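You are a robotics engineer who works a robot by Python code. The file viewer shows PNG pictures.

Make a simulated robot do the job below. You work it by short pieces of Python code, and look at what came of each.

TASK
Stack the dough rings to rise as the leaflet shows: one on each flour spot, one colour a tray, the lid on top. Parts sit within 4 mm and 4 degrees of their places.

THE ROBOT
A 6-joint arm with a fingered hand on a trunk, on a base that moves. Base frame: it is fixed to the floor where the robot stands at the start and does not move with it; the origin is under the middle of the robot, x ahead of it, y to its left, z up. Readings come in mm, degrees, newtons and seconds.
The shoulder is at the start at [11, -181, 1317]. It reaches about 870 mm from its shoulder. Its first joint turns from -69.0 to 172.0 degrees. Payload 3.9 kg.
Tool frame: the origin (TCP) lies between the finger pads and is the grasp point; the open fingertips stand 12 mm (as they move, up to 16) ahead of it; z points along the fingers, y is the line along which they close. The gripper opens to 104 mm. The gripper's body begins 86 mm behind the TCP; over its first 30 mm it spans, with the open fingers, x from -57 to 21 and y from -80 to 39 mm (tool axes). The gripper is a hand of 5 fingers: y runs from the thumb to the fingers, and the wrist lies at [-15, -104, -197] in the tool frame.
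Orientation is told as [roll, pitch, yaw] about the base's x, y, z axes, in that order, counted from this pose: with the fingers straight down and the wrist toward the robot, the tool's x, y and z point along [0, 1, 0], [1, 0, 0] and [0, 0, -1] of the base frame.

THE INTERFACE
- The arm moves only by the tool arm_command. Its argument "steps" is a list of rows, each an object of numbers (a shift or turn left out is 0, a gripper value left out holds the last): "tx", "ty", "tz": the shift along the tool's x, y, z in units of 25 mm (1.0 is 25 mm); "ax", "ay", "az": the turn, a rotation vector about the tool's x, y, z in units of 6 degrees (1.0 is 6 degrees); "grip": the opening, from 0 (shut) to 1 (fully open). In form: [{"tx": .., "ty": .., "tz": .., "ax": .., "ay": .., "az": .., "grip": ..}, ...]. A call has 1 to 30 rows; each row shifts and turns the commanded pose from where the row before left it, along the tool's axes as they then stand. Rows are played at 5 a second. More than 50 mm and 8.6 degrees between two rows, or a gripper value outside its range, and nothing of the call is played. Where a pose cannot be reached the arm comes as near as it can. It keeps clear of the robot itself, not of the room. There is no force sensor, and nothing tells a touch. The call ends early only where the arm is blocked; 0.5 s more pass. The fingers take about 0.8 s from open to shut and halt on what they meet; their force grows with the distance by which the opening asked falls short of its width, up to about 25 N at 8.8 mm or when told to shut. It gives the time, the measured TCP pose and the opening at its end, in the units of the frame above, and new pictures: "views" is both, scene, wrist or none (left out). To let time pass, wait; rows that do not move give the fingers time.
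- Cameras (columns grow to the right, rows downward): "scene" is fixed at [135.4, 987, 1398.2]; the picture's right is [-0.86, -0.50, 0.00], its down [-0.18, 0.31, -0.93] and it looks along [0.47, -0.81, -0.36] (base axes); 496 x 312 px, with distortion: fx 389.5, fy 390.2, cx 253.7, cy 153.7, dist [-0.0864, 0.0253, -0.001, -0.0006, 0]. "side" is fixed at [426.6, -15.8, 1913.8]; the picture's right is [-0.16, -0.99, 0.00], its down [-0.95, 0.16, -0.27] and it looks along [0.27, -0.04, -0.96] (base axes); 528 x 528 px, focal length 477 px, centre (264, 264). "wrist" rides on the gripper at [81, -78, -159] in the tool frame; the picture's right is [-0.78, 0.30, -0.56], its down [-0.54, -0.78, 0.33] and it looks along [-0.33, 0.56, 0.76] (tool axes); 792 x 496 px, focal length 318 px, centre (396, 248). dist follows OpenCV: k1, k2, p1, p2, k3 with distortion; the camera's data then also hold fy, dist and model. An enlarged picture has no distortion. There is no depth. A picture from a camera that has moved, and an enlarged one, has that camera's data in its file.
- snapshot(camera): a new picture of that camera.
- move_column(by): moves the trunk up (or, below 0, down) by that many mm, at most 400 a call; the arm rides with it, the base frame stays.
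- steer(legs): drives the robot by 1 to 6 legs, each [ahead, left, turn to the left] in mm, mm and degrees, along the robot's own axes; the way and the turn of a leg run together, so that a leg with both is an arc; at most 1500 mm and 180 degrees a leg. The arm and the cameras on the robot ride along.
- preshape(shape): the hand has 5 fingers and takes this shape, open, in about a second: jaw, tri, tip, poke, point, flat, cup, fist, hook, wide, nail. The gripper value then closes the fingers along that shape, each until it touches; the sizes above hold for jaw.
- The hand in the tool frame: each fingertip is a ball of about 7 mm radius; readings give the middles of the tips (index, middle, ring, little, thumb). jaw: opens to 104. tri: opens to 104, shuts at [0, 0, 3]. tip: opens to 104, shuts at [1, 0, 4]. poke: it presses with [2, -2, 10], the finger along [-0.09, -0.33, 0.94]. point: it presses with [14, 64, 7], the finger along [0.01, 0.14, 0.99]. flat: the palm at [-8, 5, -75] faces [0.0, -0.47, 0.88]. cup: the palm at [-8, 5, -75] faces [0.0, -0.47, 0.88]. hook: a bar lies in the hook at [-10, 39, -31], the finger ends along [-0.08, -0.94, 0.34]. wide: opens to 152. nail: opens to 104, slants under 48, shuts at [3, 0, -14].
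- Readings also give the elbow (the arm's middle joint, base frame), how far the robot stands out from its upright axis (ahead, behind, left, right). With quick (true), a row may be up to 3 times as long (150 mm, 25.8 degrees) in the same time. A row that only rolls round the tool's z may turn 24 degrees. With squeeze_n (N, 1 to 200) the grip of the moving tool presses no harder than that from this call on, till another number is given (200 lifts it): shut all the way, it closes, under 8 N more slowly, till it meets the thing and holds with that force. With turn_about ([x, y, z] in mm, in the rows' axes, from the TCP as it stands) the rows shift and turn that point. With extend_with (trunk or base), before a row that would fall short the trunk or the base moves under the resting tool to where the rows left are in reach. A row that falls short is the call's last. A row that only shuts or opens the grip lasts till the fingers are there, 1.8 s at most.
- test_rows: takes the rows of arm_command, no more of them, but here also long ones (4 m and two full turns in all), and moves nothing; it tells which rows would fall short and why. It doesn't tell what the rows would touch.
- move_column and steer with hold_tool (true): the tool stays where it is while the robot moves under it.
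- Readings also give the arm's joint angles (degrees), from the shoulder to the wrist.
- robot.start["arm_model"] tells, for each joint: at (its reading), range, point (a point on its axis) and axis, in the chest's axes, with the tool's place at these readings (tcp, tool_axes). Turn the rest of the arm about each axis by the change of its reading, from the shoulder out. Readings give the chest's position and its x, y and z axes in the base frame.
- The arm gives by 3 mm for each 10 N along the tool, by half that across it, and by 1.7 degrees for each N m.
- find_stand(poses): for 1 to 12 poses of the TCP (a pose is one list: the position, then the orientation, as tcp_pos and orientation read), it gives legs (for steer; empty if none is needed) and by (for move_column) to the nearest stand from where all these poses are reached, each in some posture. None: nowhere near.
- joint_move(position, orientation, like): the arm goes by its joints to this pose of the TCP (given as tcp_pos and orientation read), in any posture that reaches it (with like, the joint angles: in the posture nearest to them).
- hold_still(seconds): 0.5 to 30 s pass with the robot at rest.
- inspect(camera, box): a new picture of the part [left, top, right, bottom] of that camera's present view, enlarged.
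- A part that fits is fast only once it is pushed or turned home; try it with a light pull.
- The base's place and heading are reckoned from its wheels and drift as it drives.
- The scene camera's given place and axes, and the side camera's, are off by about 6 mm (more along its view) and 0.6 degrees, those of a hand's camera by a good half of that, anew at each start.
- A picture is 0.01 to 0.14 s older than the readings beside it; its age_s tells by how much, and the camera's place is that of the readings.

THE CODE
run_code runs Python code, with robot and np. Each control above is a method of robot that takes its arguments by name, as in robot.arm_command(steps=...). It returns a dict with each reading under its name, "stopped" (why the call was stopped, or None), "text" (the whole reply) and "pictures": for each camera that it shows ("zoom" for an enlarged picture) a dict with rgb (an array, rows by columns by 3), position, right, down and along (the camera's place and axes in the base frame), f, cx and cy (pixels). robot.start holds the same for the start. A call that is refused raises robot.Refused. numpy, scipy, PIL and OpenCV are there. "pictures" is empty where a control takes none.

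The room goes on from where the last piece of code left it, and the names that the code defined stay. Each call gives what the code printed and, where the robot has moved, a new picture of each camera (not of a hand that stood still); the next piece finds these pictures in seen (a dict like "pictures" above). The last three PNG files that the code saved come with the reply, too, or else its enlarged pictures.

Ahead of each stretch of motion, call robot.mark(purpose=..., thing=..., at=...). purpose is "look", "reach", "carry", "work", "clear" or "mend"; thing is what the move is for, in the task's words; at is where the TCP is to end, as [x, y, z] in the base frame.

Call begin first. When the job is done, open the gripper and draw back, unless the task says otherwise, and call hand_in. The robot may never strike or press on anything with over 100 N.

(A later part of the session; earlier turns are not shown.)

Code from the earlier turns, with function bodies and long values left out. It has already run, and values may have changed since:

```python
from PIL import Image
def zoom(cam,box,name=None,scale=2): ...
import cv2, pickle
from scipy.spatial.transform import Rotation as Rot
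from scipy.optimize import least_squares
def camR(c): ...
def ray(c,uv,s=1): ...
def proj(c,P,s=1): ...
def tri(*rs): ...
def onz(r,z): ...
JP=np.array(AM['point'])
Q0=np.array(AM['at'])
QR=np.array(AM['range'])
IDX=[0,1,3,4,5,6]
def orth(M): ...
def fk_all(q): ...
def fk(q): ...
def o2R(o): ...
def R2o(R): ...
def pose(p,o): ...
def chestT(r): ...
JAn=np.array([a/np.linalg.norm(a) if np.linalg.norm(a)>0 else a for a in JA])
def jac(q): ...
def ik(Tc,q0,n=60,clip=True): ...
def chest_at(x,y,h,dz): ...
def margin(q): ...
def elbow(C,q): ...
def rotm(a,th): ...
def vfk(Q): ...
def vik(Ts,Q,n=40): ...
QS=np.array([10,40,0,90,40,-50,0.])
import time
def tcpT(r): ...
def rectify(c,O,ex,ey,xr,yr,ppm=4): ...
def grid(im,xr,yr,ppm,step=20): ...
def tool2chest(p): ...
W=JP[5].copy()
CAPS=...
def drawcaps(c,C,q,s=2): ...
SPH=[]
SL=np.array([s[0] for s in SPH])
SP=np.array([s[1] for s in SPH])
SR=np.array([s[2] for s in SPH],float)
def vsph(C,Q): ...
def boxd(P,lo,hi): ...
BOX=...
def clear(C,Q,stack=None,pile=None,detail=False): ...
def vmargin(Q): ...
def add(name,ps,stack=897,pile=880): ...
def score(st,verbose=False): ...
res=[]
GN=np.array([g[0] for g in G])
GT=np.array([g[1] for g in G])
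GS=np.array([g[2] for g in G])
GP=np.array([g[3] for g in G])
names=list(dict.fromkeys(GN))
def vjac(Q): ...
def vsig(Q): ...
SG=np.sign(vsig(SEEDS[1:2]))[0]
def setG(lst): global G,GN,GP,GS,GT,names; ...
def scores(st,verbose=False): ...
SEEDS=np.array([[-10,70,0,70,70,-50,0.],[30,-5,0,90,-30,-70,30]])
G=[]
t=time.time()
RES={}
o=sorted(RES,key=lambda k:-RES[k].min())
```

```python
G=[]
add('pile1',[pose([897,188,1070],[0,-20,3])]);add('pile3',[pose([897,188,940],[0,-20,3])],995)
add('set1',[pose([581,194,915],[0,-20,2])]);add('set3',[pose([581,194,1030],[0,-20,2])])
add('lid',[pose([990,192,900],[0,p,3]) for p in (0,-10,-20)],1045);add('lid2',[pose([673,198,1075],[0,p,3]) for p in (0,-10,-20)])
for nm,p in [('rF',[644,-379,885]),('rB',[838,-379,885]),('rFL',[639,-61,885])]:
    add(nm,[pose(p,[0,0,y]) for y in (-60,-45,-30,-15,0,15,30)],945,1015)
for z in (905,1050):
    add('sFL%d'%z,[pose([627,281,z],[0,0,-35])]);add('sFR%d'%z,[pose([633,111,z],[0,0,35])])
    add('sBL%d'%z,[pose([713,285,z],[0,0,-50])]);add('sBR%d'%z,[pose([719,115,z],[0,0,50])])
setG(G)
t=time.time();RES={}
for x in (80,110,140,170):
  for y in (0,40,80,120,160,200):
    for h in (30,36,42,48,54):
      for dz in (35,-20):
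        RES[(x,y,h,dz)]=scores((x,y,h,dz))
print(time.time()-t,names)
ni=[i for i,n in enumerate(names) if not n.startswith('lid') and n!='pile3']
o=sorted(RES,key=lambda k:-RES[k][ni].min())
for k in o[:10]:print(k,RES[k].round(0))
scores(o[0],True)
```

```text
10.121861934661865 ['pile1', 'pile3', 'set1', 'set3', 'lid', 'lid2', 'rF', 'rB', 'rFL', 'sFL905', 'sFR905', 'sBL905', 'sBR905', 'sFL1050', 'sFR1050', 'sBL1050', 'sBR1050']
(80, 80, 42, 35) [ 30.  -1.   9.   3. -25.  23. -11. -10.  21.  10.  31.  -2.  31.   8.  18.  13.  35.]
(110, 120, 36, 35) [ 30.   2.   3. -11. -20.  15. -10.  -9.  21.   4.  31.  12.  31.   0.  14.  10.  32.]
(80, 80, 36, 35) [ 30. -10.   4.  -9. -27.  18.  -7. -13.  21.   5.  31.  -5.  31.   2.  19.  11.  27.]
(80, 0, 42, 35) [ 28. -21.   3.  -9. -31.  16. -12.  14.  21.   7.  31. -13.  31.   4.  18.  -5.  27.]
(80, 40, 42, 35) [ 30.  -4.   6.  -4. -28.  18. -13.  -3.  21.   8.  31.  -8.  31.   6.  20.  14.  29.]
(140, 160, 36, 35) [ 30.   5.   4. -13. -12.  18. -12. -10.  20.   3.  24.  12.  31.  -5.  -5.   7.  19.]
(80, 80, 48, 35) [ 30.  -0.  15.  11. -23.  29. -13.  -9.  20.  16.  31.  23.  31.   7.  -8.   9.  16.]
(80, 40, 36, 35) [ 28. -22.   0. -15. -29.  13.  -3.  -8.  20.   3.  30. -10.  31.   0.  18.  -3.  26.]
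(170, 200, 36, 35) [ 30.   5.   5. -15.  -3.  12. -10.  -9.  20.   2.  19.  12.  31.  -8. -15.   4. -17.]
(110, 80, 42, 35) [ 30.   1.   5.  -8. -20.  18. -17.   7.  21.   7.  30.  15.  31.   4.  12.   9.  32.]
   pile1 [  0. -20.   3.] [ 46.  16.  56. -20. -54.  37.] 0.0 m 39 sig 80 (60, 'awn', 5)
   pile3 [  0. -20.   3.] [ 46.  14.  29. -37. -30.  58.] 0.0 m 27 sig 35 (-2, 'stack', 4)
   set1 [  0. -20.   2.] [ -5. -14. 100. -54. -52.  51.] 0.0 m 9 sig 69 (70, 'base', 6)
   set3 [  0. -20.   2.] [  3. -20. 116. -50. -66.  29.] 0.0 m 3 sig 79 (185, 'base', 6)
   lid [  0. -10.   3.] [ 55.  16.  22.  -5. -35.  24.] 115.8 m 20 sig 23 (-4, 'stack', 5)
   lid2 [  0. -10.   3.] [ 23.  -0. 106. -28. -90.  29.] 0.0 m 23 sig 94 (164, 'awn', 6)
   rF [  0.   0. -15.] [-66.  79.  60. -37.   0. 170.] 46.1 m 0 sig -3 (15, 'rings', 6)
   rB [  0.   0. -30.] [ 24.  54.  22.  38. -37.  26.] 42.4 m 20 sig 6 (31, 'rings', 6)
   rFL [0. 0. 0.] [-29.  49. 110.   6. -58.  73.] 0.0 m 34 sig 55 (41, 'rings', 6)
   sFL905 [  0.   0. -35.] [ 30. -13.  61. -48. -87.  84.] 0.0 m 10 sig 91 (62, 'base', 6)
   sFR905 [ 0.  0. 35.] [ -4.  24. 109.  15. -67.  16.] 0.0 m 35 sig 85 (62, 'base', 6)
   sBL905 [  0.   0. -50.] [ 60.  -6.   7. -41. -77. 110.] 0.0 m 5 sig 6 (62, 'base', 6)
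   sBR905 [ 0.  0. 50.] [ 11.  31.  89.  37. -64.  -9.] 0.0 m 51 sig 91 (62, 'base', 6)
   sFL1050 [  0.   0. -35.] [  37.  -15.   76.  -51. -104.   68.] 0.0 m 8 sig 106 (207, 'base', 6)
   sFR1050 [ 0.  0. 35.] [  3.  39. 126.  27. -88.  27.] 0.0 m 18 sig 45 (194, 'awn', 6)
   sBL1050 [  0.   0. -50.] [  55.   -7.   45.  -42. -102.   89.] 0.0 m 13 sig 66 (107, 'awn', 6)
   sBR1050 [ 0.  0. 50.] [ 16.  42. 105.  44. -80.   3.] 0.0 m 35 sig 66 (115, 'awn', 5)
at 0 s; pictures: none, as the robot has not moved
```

```python
G=[]
add('pile1',[pose([897,188,1070],[0,-20,3])]);add('pile3',[pose([897,188,940],[0,-15,3])],995)
add('set1',[pose([581,194,915],[0,-20,2])]);add('set3',[pose([581,194,1030],[0,-20,2])])
for nm,p in [('rB',[836,-214,885]),('rM',[739,-138,885]),('rF',[632,-223,885]),('rFL',[639,-61,885])]:
    add(nm,[pose(p,[0,0,y]) for y in (-60,-45,-30,-15,0,15,30)],945,1015)
for z in (905,1050):
    add('sFL%d'%z,[pose([627,281,z],[0,0,-35])]);add('sFM%d'%z,[pose([630,196,z],[0,0,35])])
    add('sBL%d'%z,[pose([713,285,z],[0,0,-50])]);add('sBM%d'%z,[pose([716,200,z],[0,0,50])])
setG(G);GL=list(G)
t=time.time();RES={}
for x in (60,90,120,150):
  for y in (40,80,120,160,200,240):
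    for h in (25,30,36,42,48,54):
      for dz in (35,):
        RES[(x,y,h,dz)]=scores((x,y,h,dz))
print(time.time()-t,names)
o=sorted(RES,key=lambda k:-RES[k].min())
for k in o[:8]:print(k,RES[k].round(0))
scores(o[0],True)
G=[]
for nm,p in [('rFR',[646,-458,885]),('rBR',[848,-455,885]),('rF',[634,-301,885]),('rB',[846,-298,885])]:
    add(nm,[pose(p,[0,0,y]) for y in (-60,-45,-30,-15,0,15,30)],945,1015)
for z in (905,1050):
    add('sFR%d'%z,[pose([633,111,z],[0,0,35])]);add('sFM%d'%z,[pose([630,196,z],[0,0,35])])
    add('sBR%d'%z,[pose([719,115,z],[0,0,50])]);add('sBM%d'%z,[pose([716,200,z],[0,0,50])])
setG(G);GR=list(G);RES={}
for x in (90,120,150,180,210):
  for y in (-70,-40,0,40,80,120):
    for h in (15,20,25,30,36,42):
      for dz in (35,):
        RES[(x,y,h,dz)]=scores((x,y,h,dz))
o=sorted(RES,key=lambda k:-RES[k].min())
for k in o[:8]:print(k,RES[k].round(0))
scores(o[0],True)
```

```text
7.57213282585144 ['pile1', 'pile3', 'set1', 'set3', 'rB', 'rM', 'rF', 'rFL', 'sFL905', 'sFM905', 'sBL905', 'sBM905', 'sFL1050', 'sFM1050', 'sBL1050', 'sBM1050']
(90, 80, 42, 35) [30. 11.  8.  0. 21. 21. -3. 21.  9. 30. 12. 31.  7. 17. 12. 26.]
(90, 160, 36, 35) [30. 14. 12.  5. 18. 21. -3. 20.  9. 31. 16. 31.  6. 18. 11. 26.]
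(60, 80, 42, 35) [30. -4. 12.  7. 21. 21. 12. 21. 12. 31. -5. 31. 10. 19. 16. 28.]
(90, 120, 36, 35) [30. 12.  6. -5. 21. 21. 15. 20.  6. 28. 14. 31.  3. 16. 12. 24.]
(120, 200, 30, 35) [30. 14.  8. -5. 21. 21.  2. 21.  3. 31. 11. 31. -5. 15.  9. 23.]
(90, 200, 30, 35) [30. 14. 12.  6. -5. 21. 20. 21.  7. 31. 14. 31.  3. 17. 12. 25.]
(60, 120, 42, 35) [30.  7. 17. 13. 12. 21. -6. 20. 15. 31. 16. 31. 10. 21. 13. 30.]
(60, 40, 48, 35) [30. -3. 14. 10. 21. 21. -4. 20. 15. 31. -6. 31. 10. 20. 17. 30.]
   pile1 [  0. -20.   3.] [ 44.  15.  60. -20. -56.  37.] 0.0 m 38 sig 83 (60, 'awn', 5)
   pile3 [  0. -15.   3.] [ 46.  14.  33. -27. -37.  48.] 0.0 m 31 sig 45 (21, 'stack', 4)
   set1 [  0. -20.   2.] [ -6. -15. 101. -56. -51.  51.] 0.0 m 8 sig 68 (70, 'base', 6)
   set3 [  0. -20.   2.] [  1. -23. 117. -52. -65.  29.] 0.0 m 0 sig 77 (185, 'base', 6)
   rB [  0.   0. -15.] [  4.  52.  59.  28. -46.  46.] 0.0 m 57 sig 54 (41, 'rings', 6)
   rM [  0.   0. -15.] [-20.  55.  92.  16. -56.  76.] 0.0 m 46 sig 61 (41, 'rings', 6)
   rF [  0.   0. -60.] [-51.  76. 108.  28. -73. 143.] 5.3 m 15 sig 5 (38, 'rings', 6)
   rFL [  0.   0. -15.] [-24.  41. 111.   0. -72.  79.] 0.0 m 33 sig 63 (41, 'rings', 6)
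   sFL905 [  0.   0. -35.] [ 29. -14.  63. -49. -88.  83.] 0.0 m 9 sig 93 (62, 'base', 6)
   sFM905 [ 0.  0. 35.] [  7.   7. 102.   2. -72.   8.] 0.0 m 30 sig 96 (62, 'base', 6)
   sBL905 [  0.   0. -50.] [ 54.  -6.  20. -41. -82. 106.] 0.0 m 17 sig 27 (62, 'base', 6)
   sBM905 [ 0.  0. 50.] [ 20.  17.  84.  23. -67. -10.] 0.0 m 40 sig 99 (62, 'base', 6)
   sFL1050 [  0.   0. -35.] [  36.  -16.   78.  -52. -104.   68.] 0.0 m 7 sig 107 (207, 'base', 6)
   sFM1050 [ 0.  0. 35.] [ 18.   9. 118.   4. -98.   9.] 0.0 m 17 sig 71 (197, 'awn', 6)
   sBL1050 [  0.   0. -50.] [  53.   -7.   48.  -42. -103.   88.] 0.0 m 12 sig 71 (107, 'awn', 6)
   sBM1050 [ 0.  0. 50.] [ 27.  22. 100.  27. -89.  -3.] 0.0 m 26 sig 87 (119, 'awn', 5)
(90, -70, 36, 35) [ 3. -5. 21. 21. 14.  7. 25. 18. 12.  3. 26. 17.]
(120, 0, 30, 35) [-3. -6. 21. 21. 12.  3. 24. 15.  9. -6. 22. 13.]
(90, -40, 36, 35) [-5. -7. 21. 21. 18.  9. 28. 20. 16.  6. 26. 19.]
(90, -70, 30, 35) [21. -5. 21. 21.  8.  2. 19. 12.  5. -8. 18. 10.]
(120, -70, 36, 35) [-8. 20. 20. 21. 11.  3. 23. 15.  7. -4. 23. 14.]
(90, -40, 30, 35) [20. -8. 21. 21. 11.  3. 22. 14.  8. -4. 21. 13.]
(150, 40, 30, 35) [-10.  -2.  21.  21.  15.   3.  27.  16.  11.  -8.  18.  15.]
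(90, 0, 36, 35) [ -2. -10.  21.  21.  23.  12.  31.  23.  18.  10.  25.  23.]
   rFR [  0.   0. -60.] [-46.  75.  97.  28. -64. 129.] 0.0 m 20 sig 14 (41, 'rings', 6)
   rBR [  0.   0. -45.] [ 39.  42.  20.   3. -45.  55.] 14.9 m 18 sig 12 (40, 'rings', 6)
   rF [  0.   0. -30.] [-25.  45. 108.   3. -74.  88.] 0.0 m 36 sig 59 (41, 'rings', 6)
   rB [  0.   0. -45.] [ 35.  30.  38. -10. -61.  70.] 0.0 m 36 sig 47 (41, 'rings', 6)
   sFR905 [ 0.  0. 35.] [ 18.  -9.  87. -10. -68.   2.] 0.0 m 14 sig 100 (62, 'base', 6)
   sFM905 [ 0.  0. 35.] [ 27. -16.  71. -19. -62.   7.] 0.0 m 7 sig 92 (62, 'base', 6)
   sBR905 [ 0.  0. 50.] [ 33.   2.  67.  12. -64. -16.] 0.0 m 25 sig 98 (62, 'base', 6)
   sBM905 [ 0.  0. 50.] [ 44.  -5.  47.   4. -55. -13.] 0.0 m 18 sig 68 (62, 'base', 6)
   sFR1050 [ 0.  0. 35.] [ 28. -11. 101. -11. -92.  -1.] 0.0 m 12 sig 95 (194, 'awn', 6)
   sFM1050 [ 0.  0. 35.] [ 35. -20.  86. -20. -84.   2.] 0.0 m 3 sig 106 (197, 'awn', 6)
   sBR1050 [ 0.  0. 50.] [ 40.   3.  83.  11. -87. -12.] 0.0 m 26 sig 110 (117, 'awn', 5)
   sBM1050 [ 0.  0. 50.] [ 48.  -6.  67.   2. -78. -10.] 0.0 m 17 sig 97 (120, 'awn', 5)
at 0 s; pictures: none, as the robot has not moved
```

```python
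setG(GL)
for st in [(75,130,41,35),(70,140,40,35),(80,150,39,35),(70,120,42,35)]:
    print(st,scores(st).round(0))
stL=(75,135,40,35);CL=chest_at(*stL)
pre=pose([800,183,1125],[0,-20,3])
qpre,e=ik(np.linalg.inv(CL)@pre,[40,15,0,70,-20,-56,37]);print(qpre,e)
for nm,C in (('after steer',CL),('before steer',chest_at(0,0,0,35))):
    Q=Q0+np.linspace(0,1,11)[:,None]*(qpre-Q0)
    cd=clear(C,Q,897,1066,True);print(nm)
    for q,c in zip(Q,cd):
        T=C@fk(q);print(T[:3,3].round(),R2o(T[:3,:3]).round(),c)
print(robot.find_stand(poses=[[897,188,1040,0,-20,3],[581,194,915,0,-20,2]])['text'])
```

```text
(75, 130, 41, 35) [30. 13. 15. 10. 20. 21. -8. 20. 13. 31. 20. 31. 10. 20. 11. 29.]
(70, 140, 40, 35) [30. 13. 16. 12. 12. 21. -6. 20. 13. 31. 20. 31. 10. 20. 11. 29.]
(80, 150, 39, 35) [30. 14. 15. 10. 17. 21. -7. 21. 12. 31. 19. 31. 10. 20. 10. 29.]
(70, 120, 42, 35) [30. 12. 16. 11. 19. 21. -8. 21. 14. 31. 20. 31. 10. 20. 11. 29.]
[ 31.1  18.5   0.   94.1 -13.1 -76.8  31.8] 0.006885188567585622
after steer
[ 511.  214. 1103.] [-0.  0. 40.] (262, 'base', 6)
[ 587.  212. 1151.] [ -2. -12.  37.] (209, 'awn', 6)
[ 652.  192. 1197.] [ -3. -23.  33.] (156, 'awn', 6)
[ 707.  157. 1232.] [ -4. -31.  27.] (115, 'awn', 6)
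[ 750.  117. 1251.] [ -4. -37.  19.] (84, 'awn', 6)
[ 781.   81. 1251.] [ -2. -40.  11.] (58, 'awn', 6)
[ 802.   57. 1235.] [ -1. -39.   4.] (37, 'awn', 6)
[ 815.   53. 1207.] [  1. -36.  -1.] (21, 'awn', 6)
[ 819.   73. 1173.] [  1. -32.  -3.] (20, 'awn', 6)
[ 815.  117. 1144.] [  1. -26.  -1.] (35, 'awn', 6)
[ 800.  183. 1125.] [  0. -20.   3.] (51, 'awn', 6)
before steer
[ 385. -220. 1103.] [-0.  0.  0.] (274, 'rc', 6)
[ 442. -270. 1151.] [ -2. -12.  -3.] (303, 'rc', 6)
[ 479. -328. 1197.] [ -3. -23.  -7.] (320, 'rc', 4)
[ 499. -389. 1232.] [ -4. -31. -13.] (319, 'rc', 4)
[ 505. -447. 1251.] [ -4. -37. -21.] (303, 'rc', 3)
[ 506. -495. 1251.] [ -2. -40. -29.] (244, 'rc', 3)
[ 507. -527. 1235.] [ -1. -39. -36.] (193, 'rc', 3)
[ 514. -539. 1207.] [  1. -36. -41.] (151, 'rc', 3)
[ 530. -526. 1173.] [  1. -32. -43.] (124, 'rc', 3)
[ 555. -489. 1144.] [  1. -26. -41.] (124, 'rc', 3)
[ 586. -429. 1125.] [  0. -20. -37.] (144, 'rc', 1)
legs: [[150.0, 225.0, 0.0], [0.0, 0.0, 30.0]]
by: 0.0
at 0 s; pictures: scene, wrist, side
```

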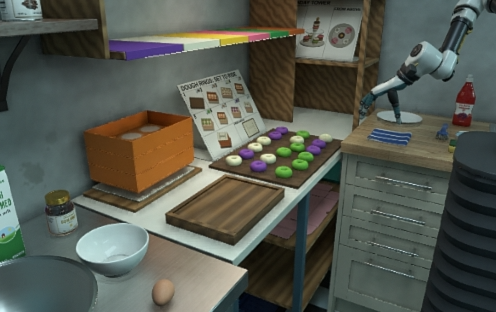

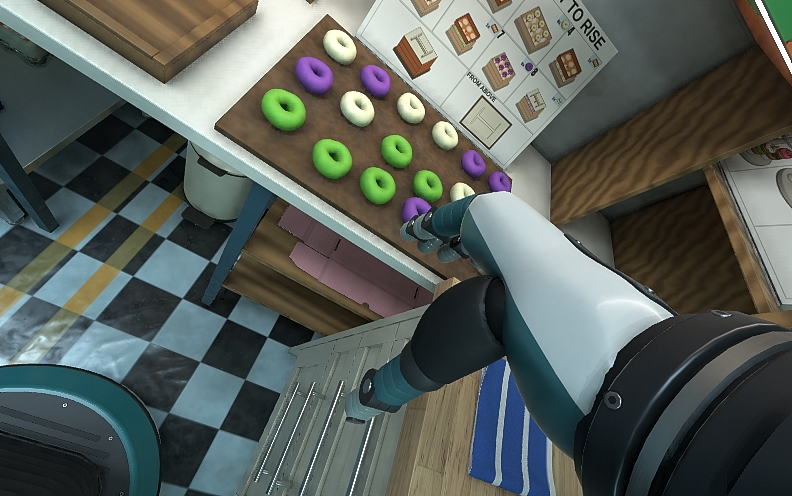

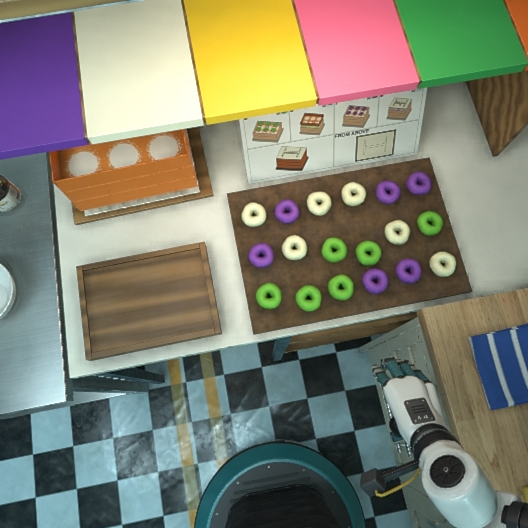

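```python
SIZE={'scene':(496,312),'side':(528,528),'wrist':(792,496)}
F0={'scene':389.5,'side':477.4,'wrist':318.5}
def hires(cam,box,k=4):
    """stitch enlarged tiles to one pinhole picture"""
    Wd,Ht=SIZE[cam];tw,th=Wd/k,Ht/k;l,t,r,b=box
    ov=0.88 if cam=='scene' else 0.96
    nx=max(1,int(np.ceil((r-l-tw)/(tw*ov)))+1);ny=max(1,int(np.ceil((b-t-th)/(th*ov)))+1)
    xs=np.linspace(l,r-tw,nx) if nx>1 else [(l+r-tw)/2];ys=np.linspace(t,b-th,ny) if ny>1 else [(t+b-th)/2]
    tiles=[]
    for y in ys:
        for x in xs:
            x=min(max(x,0),Wd-tw);y=min(max(y,0),Ht-th)
            tiles.append(robot.inspect(camera=cam,box=[float(x),float(y),float(x+tw),float(y+th)])['pictures']['zoom'])
    f=F0[cam]*k
    ex=np.array([[-p['cx']/p['f'],-p['cy']/p['f'],(Wd-p['cx'])/p['f'],(Ht-p['cy'])/p['f']] for p in tiles])*f
    x0,y0,x1,y1=ex[:,0].min(),ex[:,1].min(),ex[:,2].max(),ex[:,3].max()
    w,h=int(x1-x0),int(y1-y0);acc=np.zeros((h,w,3),np.float32);ws=np.zeros((h,w),np.float32)
    wm=np.minimum.outer(np.minimum(np.arange(Ht),np.arange(Ht)[::-1]),np.minimum(np.arange(Wd),np.arange(Wd)[::-1])).astype(np.float32).clip(0,25)+1e-3
    for p in tiles:
        s=f/p['f'];M=np.array([[s,0,(0.5-p['cx'])*s-x0-0.5],[0,s,(0.5-p['cy'])*s-y0-0.5]])
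        ww=cv2.warpAffine(wm,M,(w,h));acc+=cv2.warpAffine(p['rgb'].astype(np.float32),M,(w,h),flags=cv2.INTER_CUBIC,borderMode=cv2.BORDER_REPLICATE)*ww[...,None];ws+=ww
    p=tiles[0]
    return dict(rgb=(acc/np.maximum(ws,1e-6)[...,None]).clip(0,255).astype(np.uint8),position=p['position'],right=p['right'],down=p['down'],along=p['along'],f=f,cx=-x0,cy=-y0,cam=cam)
t=time.time()
H0={'side':hires('side',[0,100,528,528],4),'scene':hires('scene',[60,20,440,260],4),'wrist':hires('wrist',[0,0,640,496],3)}
print(time.time()-t,[(k,v['rgb'].shape) for k,v in H0.items()])
for n,k in zip('abc',H0): Image.fromarray(H0[k]['rgb']).save(n+'.png')
```

```text
37.387272357940674 [('side', (1712, 2112, 3)), ('scene', (986, 1565, 3)), ('wrist', (1487, 1920, 3))]
at 0 s; pictures: b.png, c.png
```

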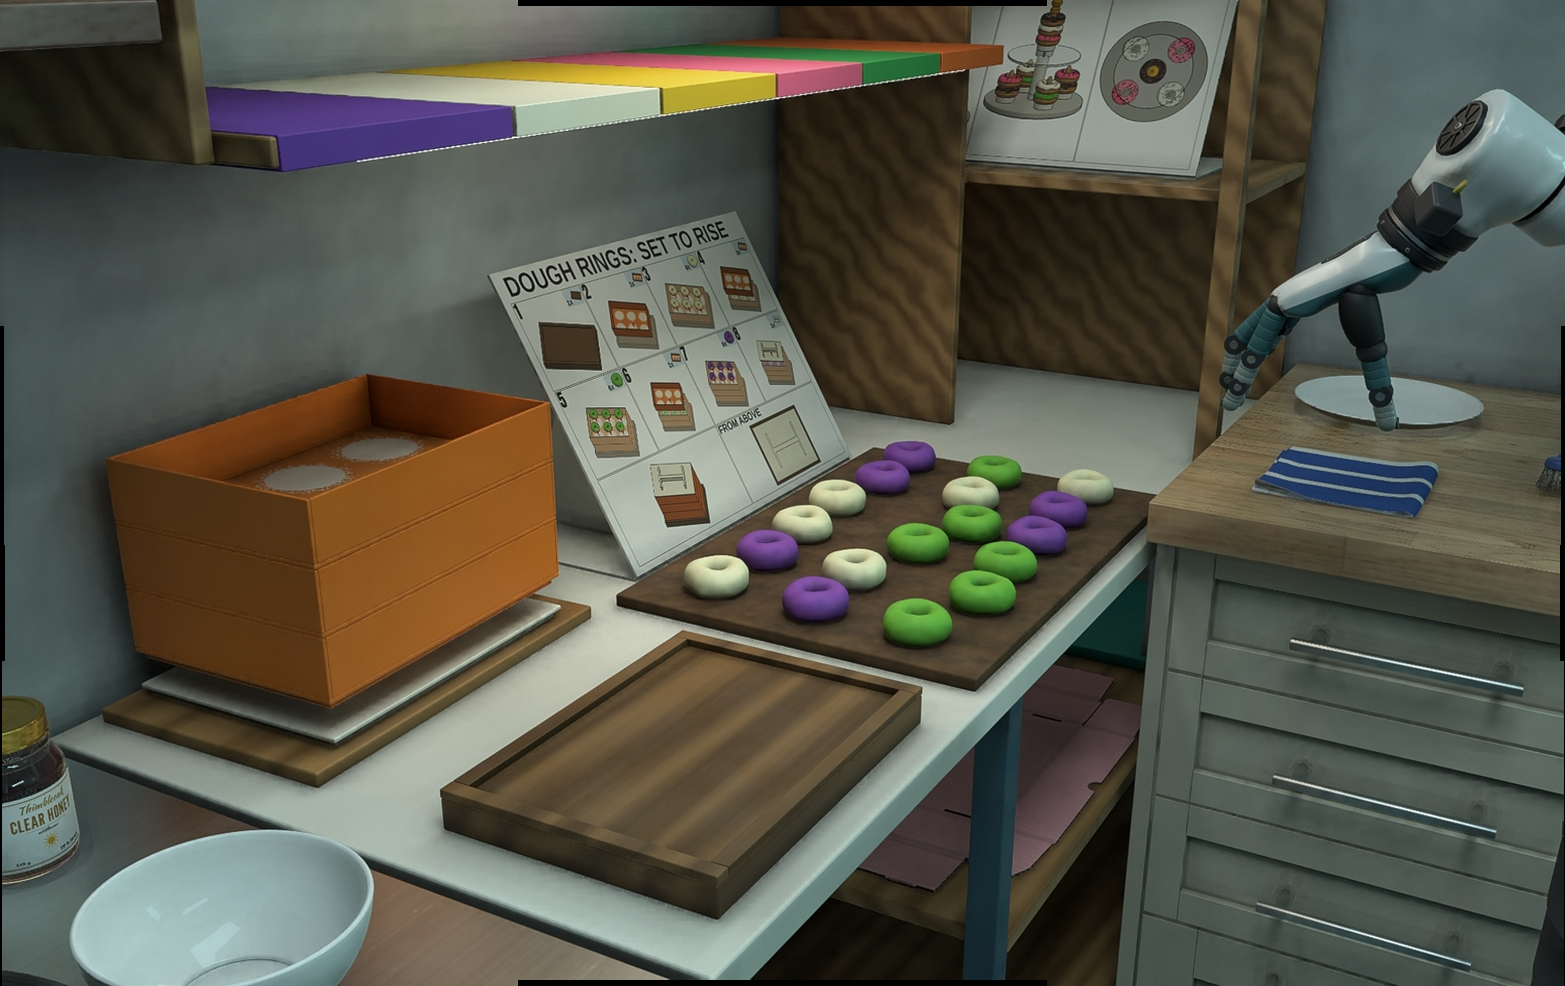

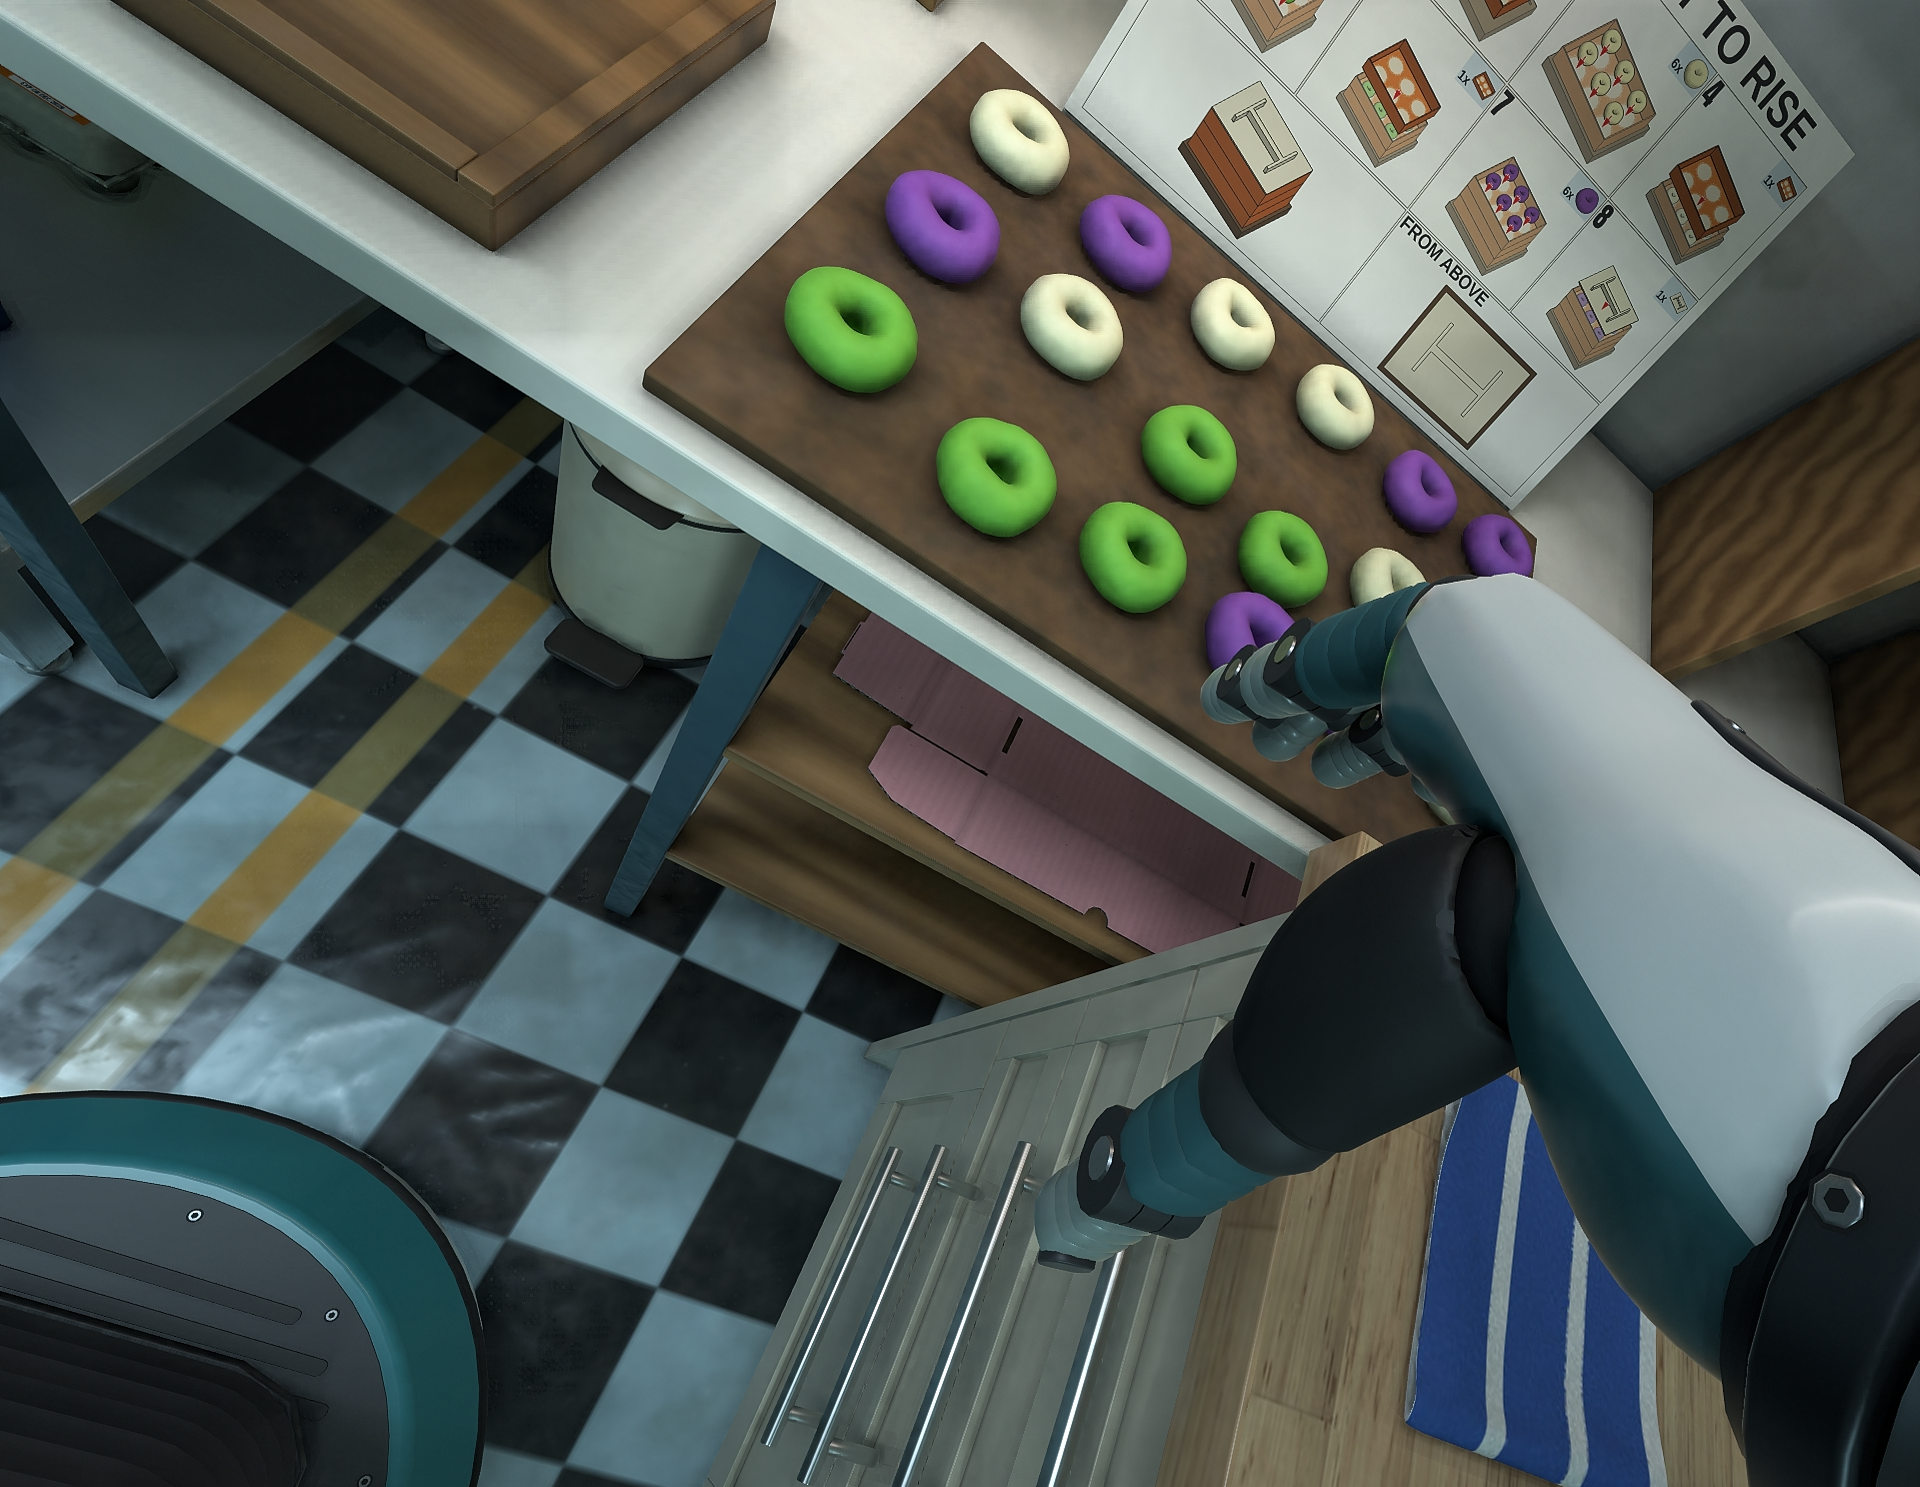

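```python
import os
print(os.cpu_count())
Image.fromarray(H0['side']['rgb'][:1056,:1056]).save('a.png');Image.fromarray(H0['side']['rgb'][656:,1056:]).save('b.png');Image.fromarray(H0['side']['rgb'][:1056,856:1912]).save('c.png')
pickle.dump(H0,open('H0.pkl','wb'))
```

```text
2
at 0 s; pictures: a.png, b.png, c.png
```

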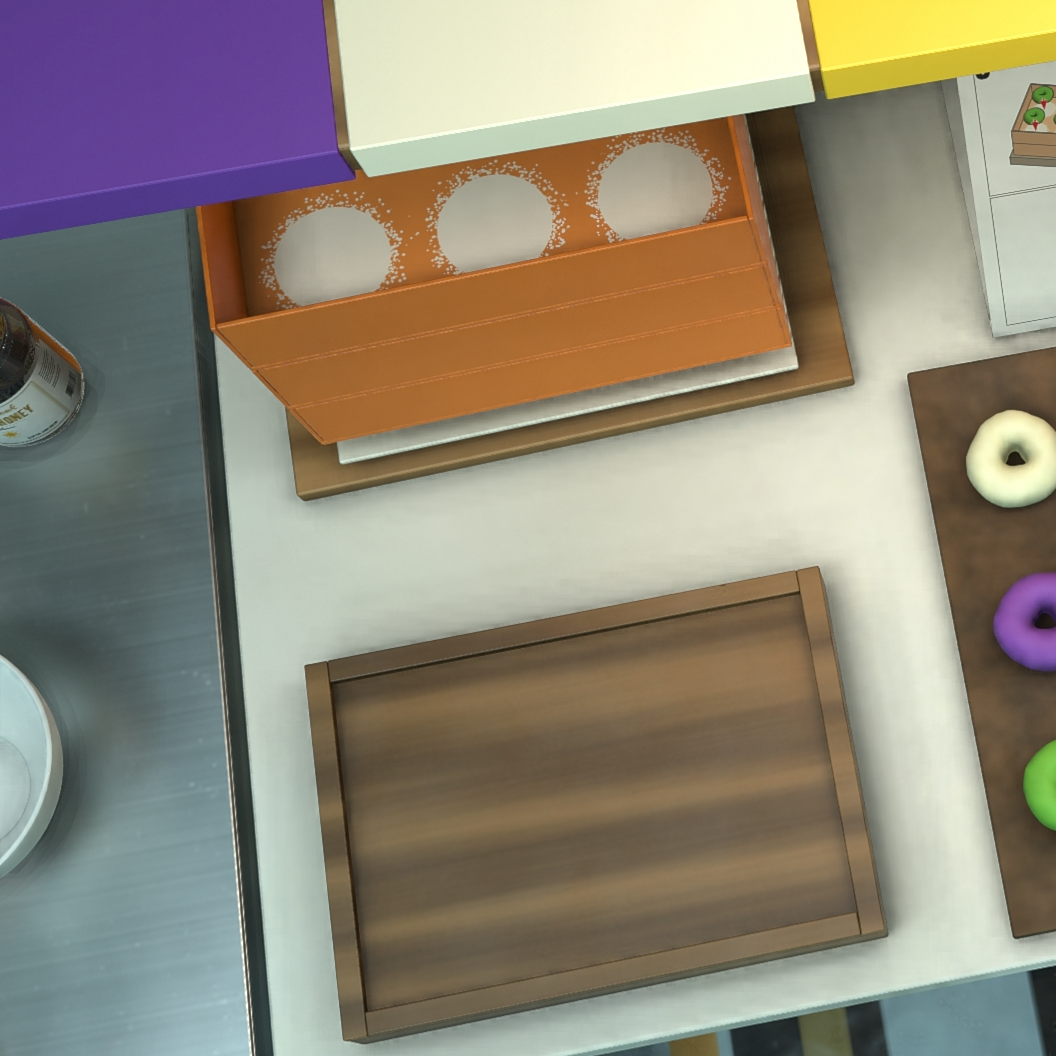

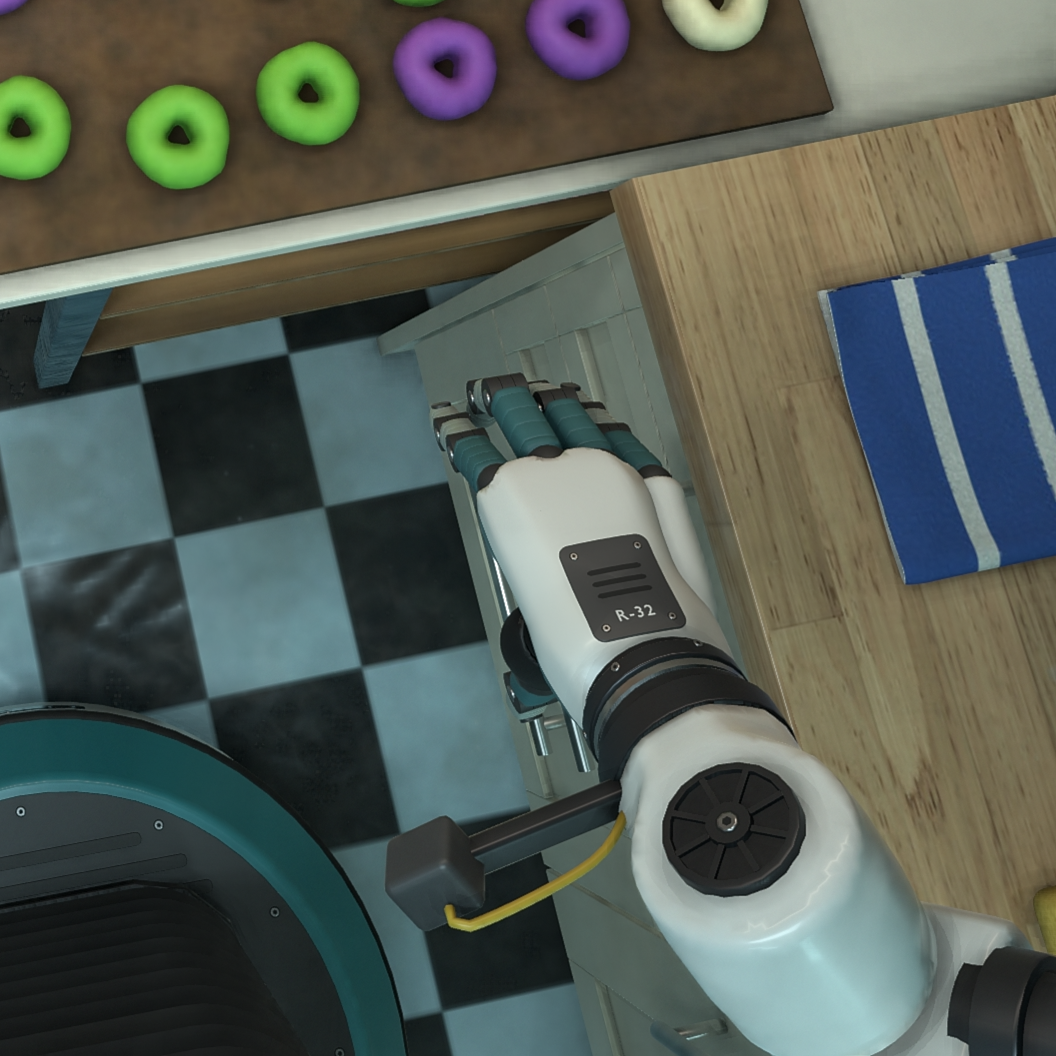

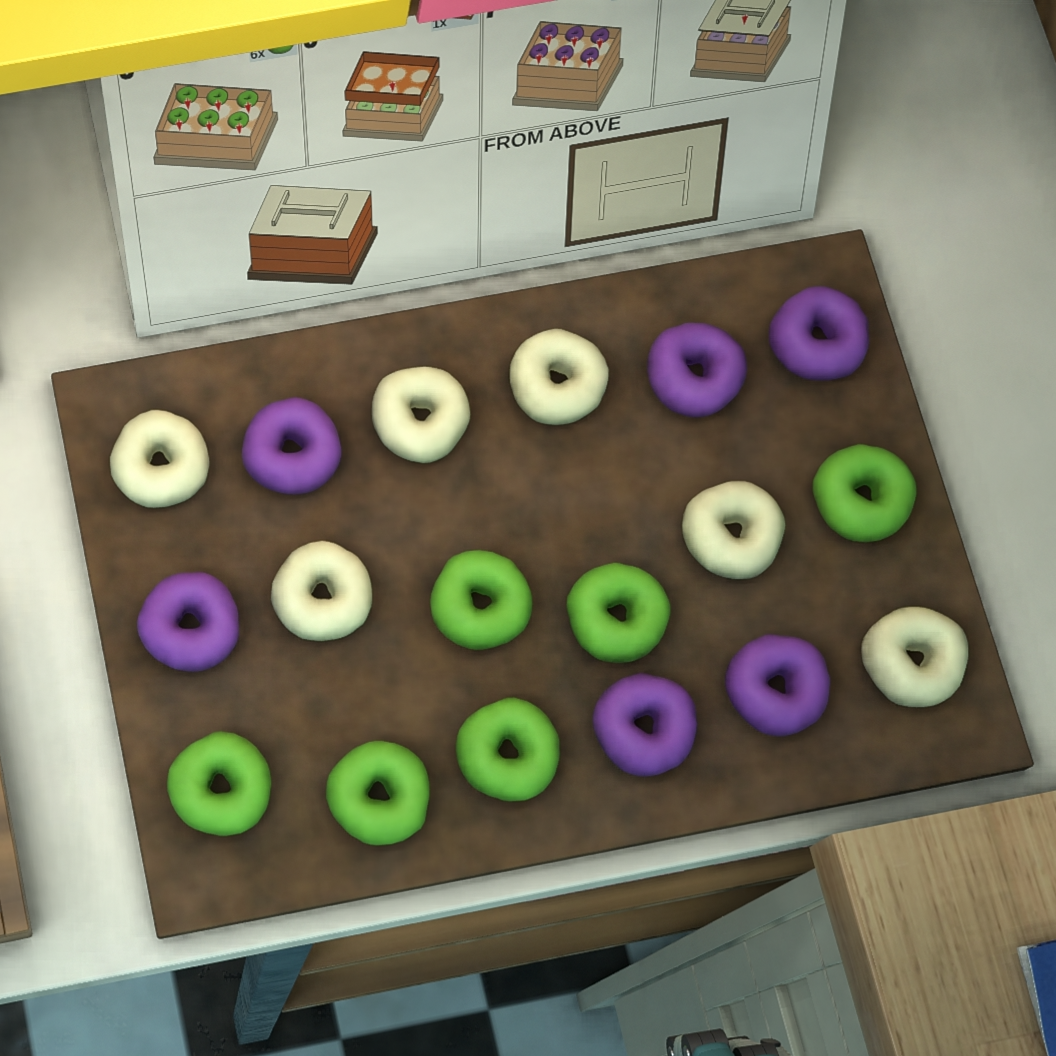

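```python
def T6(v):
    T=np.eye(4);T[:3,:3]=Rot.from_rotvec(np.radians(v[3:6])).as_matrix();T[:3,3]=v[:3];return T
def camT(c):
    T=np.eye(4);T[:3,:3]=camR(c).T;T[:3,3]=c['position'];return T
def standT(v,c=(650,100)):
    T=np.eye(4);R=Rot.from_euler('z',v[2],degrees=True).as_matrix();T[:3,:3]=R;c=np.r_[c,0];T[:3,3]=c-R@c+[v[0],v[1],0];return T
PAR={};PRI={}
def par(n,v,sig=None,mu=None):
    PAR[n]=np.array(v,float)
    if sig is not None: PRI[n]=(np.array(v if mu is None else mu,float),np.broadcast_to(np.array(sig,float),PAR[n].shape).copy())
par('scene',np.zeros(6),[4,4,7,.4,.4,.4]);par('side',np.zeros(6),[4,4,7,.4,.4,.4]);par('wrist',np.zeros(6),[2.5,2.5,4,.25,.25,.25])
par('base',[673,198,2,895,206,290,180,264],100);par('board',[733,-260,1,873,335,488],100)
par('pile',[989,193,2.8,1064],100);par('tray',[186,266,3,50],[20,20,2,3]);par('pad',[989,193,2.8,879,220,325],100)
par('st0',np.zeros(3),[.3,.3,.02])
def rect(n,cx,cy,yaw,z,a,b):
    c,s=np.cos(np.radians(yaw)),np.sin(np.radians(yaw))
    return {n+k:np.array([cx+c*u*a/2-s*v*b/2,cy+s*u*a/2+c*v*b/2,z]) for k,u,v in (('FL',-1,1),('FR',-1,-1),('BR',1,-1),('BL',1,1))}
def model(P):
    M={};b=P['base'];M.update(rect('bo',*b[:6]));M.update(rect('bi',*b[:4],b[6],b[7]));M.update(rect('bd',*P['board']));M.update(rect('pd',*P['pad']))
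    t=P['tray'];p=P['pile']
    for i in range(4): M.update(rect('t%d'%i,*p[:3],p[3]-t[3]*(3-i),t[0],t[1]))
    for k,v in P.items():
        if k.startswith('p_'):M[k]=v
        if k.startswith('f_'):M[k]=np.r_[v,0]
    return M
VIEWS={}
def addview(n,pic,r=None,stand='st0'):
    pic=dict(pic);pic['T']=camT(pic);pic['stand']=stand;pic['name']=n
    if r is not None: pic['tcp']=tcpT(r)
    VIEWS[n]=pic;return pic
def toolW(v,P):
    T=standT(P[v['stand']])@v['tcp']
    k=v.get('noise')
    return T@T6(P[k]) if k else T
def viewT(v,P):
    if v['cam']=='wrist': return toolW(v,P)@HE@T6(P['wrist'])
    return v['T']@T6(P[v['cam']])
def cor(v,P=None):
    T=viewT(v,P or PAR);c={k:x for k,x in v.items()};c.update(position=T[:3,3],right=T[:3,0],down=T[:3,1],along=T[:3,2]);return c
HE=np.linalg.inv(tcpT(robot.start))@camT(robot.start['pictures']['wrist']);print(HE.round(4).tolist())
for k in H0: addview(k+'0',H0[k],robot.start)
OBS=[];LOBS=[]
def ob(v,n,uv,s=1.5): OBS.append((v,n,np.array(uv,float),s))
def pj(T,v,X):
    q=(X-T[:3,3])@T[:3,:3];return q[...,:2]/q[...,2:]*v['f']+[v['cx'],v['cy']]
def resid(P,detail=False):
    M=model(P);Ts={n:viewT(v,P) for n,v in VIEWS.items()};R=[];D=[]
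    def pt(n,v):
        if n in M:return M[n]
        T=toolW(v,P);return T[:3,:3]@P[n]+T[:3,3]
    for vn,n,uv,s in OBS:
        v=VIEWS[vn];e=pj(Ts[vn],v,pt(n,v))-uv;R.append(e/s);D.append((vn,n,e.round(1)))
    for vn,a,b,uv,s in LOBS:
        v=VIEWS[vn];A=pj(Ts[vn],v,pt(a,v));B=pj(Ts[vn],v,pt(b,v));d=(B-A)/np.linalg.norm(B-A);e=(uv-A)@np.array([-d[1],d[0]]);R.append(e/s);D.append((vn,a+'-'+b,e.round(1)))
    if detail:return D
    for n,(mu,sg) in PRI.items():R.append((P[n]-mu)/sg)
    return np.concatenate(R)
def solve(free=None,loss='soft_l1'):
    ks=free or list(PAR);x0=np.concatenate([PAR[k] for k in ks]);ix=np.cumsum([0]+[len(PAR[k]) for k in ks])
    def un(x):
        P=dict(PAR);P.update({k:x[ix[i]:ix[i+1]] for i,k in enumerate(ks)});return P
    s=least_squares(lambda x:resid(un(x)),x0,loss=loss,f_scale=2.0,x_scale='jac',max_nfev=40);PAR.update(un(s.x))
    sd=np.sqrt(np.diag(np.linalg.pinv(s.jac.T@s.jac)));SD={k:sd[ix[i]:ix[i+1]] for i,k in enumerate(ks)}
    print('cost',round(s.cost,1),'n',len(s.fun));return SD
A=lambda u,v:(u,v);B_=lambda u,v:(u+1056,v+656);C_=lambda u,v:(u+856,v)
for n,uv in dict(boFL=(343,1039),boFR=(884,930),boBR=(819,566),boBL=(305,665),biFL=(366,1012),biFR=(857,912),biBR=(799,592),biBL=(330,682),bdFL=C_(158,936),bdBL=C_(52,374),bdBR=C_(862,230),bdFR=C_(1033,765),t3FL=(215,328),t3FR=(756,214),pdFL=(297,494),pdFR=(854,379)).items(): ob('side0',n,uv)
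for n,uv in dict(boFL=(719,877),boFR=(921,687),boBR=(683,631),boBL=(441,791),biBR=(689,641),biFR=(896,691),bdFL=(975,679),bdBL=(617,595),bdBR=(874,447),t3FL=(310,500),t3FR=(550,403),t3BR=(367,375),t3BL=(107,459),pdFL=(318,775),pdFR=(591,607),pdBL=(103,711)).items(): ob('scene0',n,uv)
for n,uv in dict(boFR=(494,196),biFR=(479,153),bdFL=(643,373),bdBL=(982,42),bdBR=(1537,539)).items(): ob('wrist0',n,uv)
def free(n,obs,s=1.5):
    X=tri(*[ray(cor(VIEWS[v]),uv) for v,uv in obs])[0]
    if n.startswith('h_'): X=(np.linalg.inv(toolW(VIEWS[obs[0][0]],PAR))@np.r_[X,1])[:3]
    if n.startswith('f_'): X=onz(ray(cor(VIEWS[obs[0][0]]),obs[0][1]),0)[:2]
    par(n,X,200)
    for v,uv in obs:ob(v,n,uv,s)
free('p_fa1',[('side0',C_(569,145)),('scene0',(750,422)),('wrist0',(1445,285))])
free('p_fa2',[('side0',C_(728,118)),('scene0',(794,404)),('wrist0',(1537,375))])
free('p_fa3',[('side0',C_(718,220)),('scene0',(821,463)),('wrist0',(1467,449))])
free('p_fa4',[('side0',C_(565,246)),('scene0',(777,487)),('wrist0',(1378,368))])
free('p_lfL',[('side0',C_(139,337)),('scene0',(638,575)),('wrist0',(1066,108))])
free('p_lfR',[('side0',C_(813,218)),('scene0',(849,455)),('wrist0',(1513,507))])
free('p_lfT',[('scene0',(737,212)),('wrist0',(1854,154))])
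free('p_aw1',[('side0',(365,176)),('scene0',(515,136))],2.5)
free('p_aw2',[('side0',(815,101)),('scene0',(660,115))],2.5)
free('p_tow',[('side0',B_(906,583)),('scene0',(1420,515)),('wrist0',(1406,1421))],3)
free('h_cap',[('side0',B_(728,821)),('scene0',(1461,127))],2)
# floor corners
for i,uv in enumerate([B_(141,383),B_(289,354),B_(174,538),B_(325,508),B_(208,699),B_(361,668),B_(21,569)]):
    X=onz(ray(cor(VIEWS['side0']),uv),0);print(X,proj(cor(VIEWS['wrist0']),X))
par('h_th',[-0.2,-59.5,2.4],.3);par('h_ix',[5.7,58.3,2.7],.3)
ob('scene0','h_th',(1387,421),2);ob('scene0','h_ix',(1232,400),2)
SD=solve()
for k in PAR:print(k,PAR[k].round(2).tolist(),SD[k].round(2).tolist())
print([d for d in resid(PAR,True) if np.abs(d[2]).max()>1.5])
```

```text
[[-0.7745, -0.536, -0.336, 83.4579], [0.2951, -0.776, 0.5574, -78.0793], [-0.5595, 0.3326, 0.7592, -159.6736], [0.0, 0.0, 0.0, 1.0]]
[ 549.5 -177.1    0. ] [[673.  956.4]]
[ 553.1 -326.8    0. ] [[ 795.7 1011.9]]
[ 399.7 -181.4    0. ] [[ 591.4 1087.5]]
[ 403.1 -330.9    0. ] [[ 727.5 1141. ]]
[ 250.7 -185.4    0. ] [[ 495.6 1241. ]]
[ 254.  -333.8    0. ] [[ 647.1 1290.5]]
[395.7 -31.    0. ] [[ 439.1 1028.3]]
cost 21.9 n 224
scene [0.56, 2.6, 0.36, -0.04, -0.27, -0.35] [3.17, 2.26, 5.35, 0.1, 0.15, 0.14]
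side [-1.01, 0.18, 2.24, 0.14, 0.33, 0.23] [3.08, 2.79, 3.83, 0.16, 0.16, 0.15]
wrist [0.77, 1.45, -4.68, -0.06, -0.02, 0.11] [2.05, 1.77, 2.27, 0.15, 0.15, 0.15]
base [679.28, 195.57, 1.89, 887.61, 208.86, 289.22, 183.49, 262.86] [2.42, 2.81, 0.18, 2.2, 1.26, 1.54, 1.21, 1.48]
board [741.37, -266.01, 1.27, 868.6, 338.86, 499.02] [2.68, 3.46, 0.17, 2.36, 1.98, 2.81]
pile [1003.29, 188.58, 3.61, 1055.68] [3.75, 3.14, 0.26, 2.18]
tray [188.85, 268.98, 3.0, 50.0] [1.92, 1.61, 2.0, 3.0]
pad [1002.69, 189.27, 3.21, 868.69, 208.52, 329.02] [4.08, 3.26, 0.25, 2.67, 2.3, 1.96]
st0 [0.0, -0.01, -0.0] [0.3, 0.3, 0.02]
p_fa1 [967.27, -329.08, 932.36] [4.01, 3.92, 2.67]
p_fa2 [969.89, -424.52, 931.53] [4.1, 4.32, 2.6]
p_fa3 [936.39, -425.59, 871.62] [4.01, 4.38, 2.9]
p_fa4 [934.97, -331.03, 871.29] [3.88, 3.94, 2.79]
p_lfL [922.44, -68.3, 864.0] [3.62, 3.21, 2.69]
p_lfR [931.95, -485.91, 864.9] [4.11, 4.7, 2.99]
p_lfT [1077.29, -480.86, 1123.23] [5.44, 5.01, 2.15]
p_aw1 [829.8, 172.68, 1279.09] [2.9, 2.92, 2.41]
p_aw2 [833.05, 4.11, 1278.95] [2.95, 2.85, 2.49]
p_tow [330.08, -464.46, 910.89] [1.84, 4.59, 3.68]
h_cap [0.21, -78.2, -214.84] [2.98, 1.53, 1.97]
h_th [-0.19, -59.47, 2.42] [0.3, 0.3, 0.3]
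h_ix [5.69, 58.3, 2.68] [0.3, 0.3, 0.3]
[('scene0', 'biFR', array([ 3.2, -0.7])), ('scene0', 'p_fa1', array([-0.7,  3.7])), ('scene0', 'p_lfR', array([ 1.6, -1. ])), ('scene0', 'p_tow', array([-6.3,  0.2])), ('scene0', 'h_cap', array([-2.5,  0.2]))]
at 0 s; pictures: none, as the robot has not moved
```

```python
def subpix(v,uv,w=10):
    g=cv2.cvtColor(VIEWS[v]['rgb'],cv2.COLOR_RGB2GRAY)
    p=np.array([[uv]],np.float32)-0.5
    cv2.cornerSubPix(g,p,(w,w),(-1,-1),(3,30,0.01));return p[0,0]+0.5
for i,(a,b) in enumerate(zip([B_(141,383),B_(289,354),B_(174,538),B_(325,508),B_(361,668),B_(21,569)],[(682,956),(803,1010),(602,1085),(735,1138),(657,1288),(450,1026)])):
    free('f_%d'%i,[('side0',subpix('side0',a)),('wrist0',subpix('wrist0',b))],1)
OBS[:]=[o for o in OBS if o[1] not in('p_tow',)];PAR.pop('p_tow');PRI.pop('p_tow')
SD=solve()
for k in ['scene','side','wrist','base','pile','tray']:print(k,PAR[k].round(2).tolist(),SD[k].round(2).tolist())
def leg_to(r,x,y,h):
    x0,y0,h0=r['robot x, y, heading'];d=Rot.from_euler('z',-h0,degrees=True).as_matrix()[:2,:2]@[x-x0,y-y0];th=np.radians(h-h0)
    V=np.eye(2) if abs(th)<1e-6 else np.array([[np.sin(th),-(1-np.cos(th))],[1-np.cos(th),np.sin(th)]])/th
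    a=np.linalg.solve(V,d);return [float(a[0]),float(a[1]),float(h-h0)]
pre=pose([720,183,1110],[0,-20,3]);qpre,e=ik(np.linalg.inv(CL)@pre,[40,15,0,70,-20,-56,37]);print(qpre,e)
Q=Q0+np.linspace(0,1,11)[:,None]*(qpre-Q0);print(clear(CL,Q,897,1066,True))
assert clear(CL,Q,897,1066).min()>70
def show(r):
    print(r['stopped'],'t',r['time_s'],'tcp',r['tcp_pos'],r['orientation'],'w',r['gripper_width'],'q',r['joint angles'],'base',r['robot x, y, heading'],'chest',r['chest position'])
robot.mark(purpose='reach',thing='top tray of the pile',at=[720,183,1110])
r=robot.move_column(by=35);show(r)
r=robot.steer(legs=[leg_to(r,75,135,40)]);show(r)
rs=r
```

```text
cost 19.9 n 251
scene [0.5, 2.67, 0.42, -0.03, -0.26, -0.38] [3.13, 2.22, 4.92, 0.1, 0.14, 0.14]
side [0.15, -0.84, 3.05, 0.07, 0.26, 0.21] [2.53, 2.39, 3.54, 0.12, 0.12, 0.15]
wrist [-0.2, 1.22, -3.83, -0.01, 0.02, 0.11] [1.85, 1.62, 2.25, 0.13, 0.14, 0.14]
base [679.01, 195.68, 1.92, 887.69, 208.69, 289.22, 183.31, 262.88] [2.2, 2.73, 0.17, 2.0, 1.13, 1.38, 1.11, 1.33]
pile [1003.01, 188.66, 3.61, 1055.57] [3.34, 3.09, 0.26, 2.14]
tray [188.85, 268.9, 3.0, 50.0] [1.84, 1.46, 2.0, 3.0]
[ 20.6  12.7   0.  110.2 -19.3 -82.9  31.6] 0.006317561803900088
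[(262, 'base', 6), (223, 'awn', 6), (179, 'awn', 6), (147, 'awn', 6), (121, 'awn', 6), (103, 'awn', 6), (89, 'awn', 6), (83, 'awn', 6), (88, 'awn', 6), (102, 'awn', 6), (119, 'awn', 6)]
None t 1.1 tcp [386.4, -223.4, 1099.7] [0.2, 0.2, 0.0] w 103.2 q [-36.6, 128.8, 0.0, 143.6, 18.4, -44.6, 116.6] base [-0.3, -0.3, -0.0] chest [-28.4, -4.2, 1351.8]
None t 3.5 tcp [510.3, 214.2, 1100.3] [0.2, 0.0, 40.7] w 103.2 q [-36.4, 128.8, 0.0, 143.7, 18.5, -44.6, 116.6] base [73.0, 135.1, 40.7] chest [52.8, 109.3, 1351.5]
at 4 s; pictures: scene, wrist, side
```

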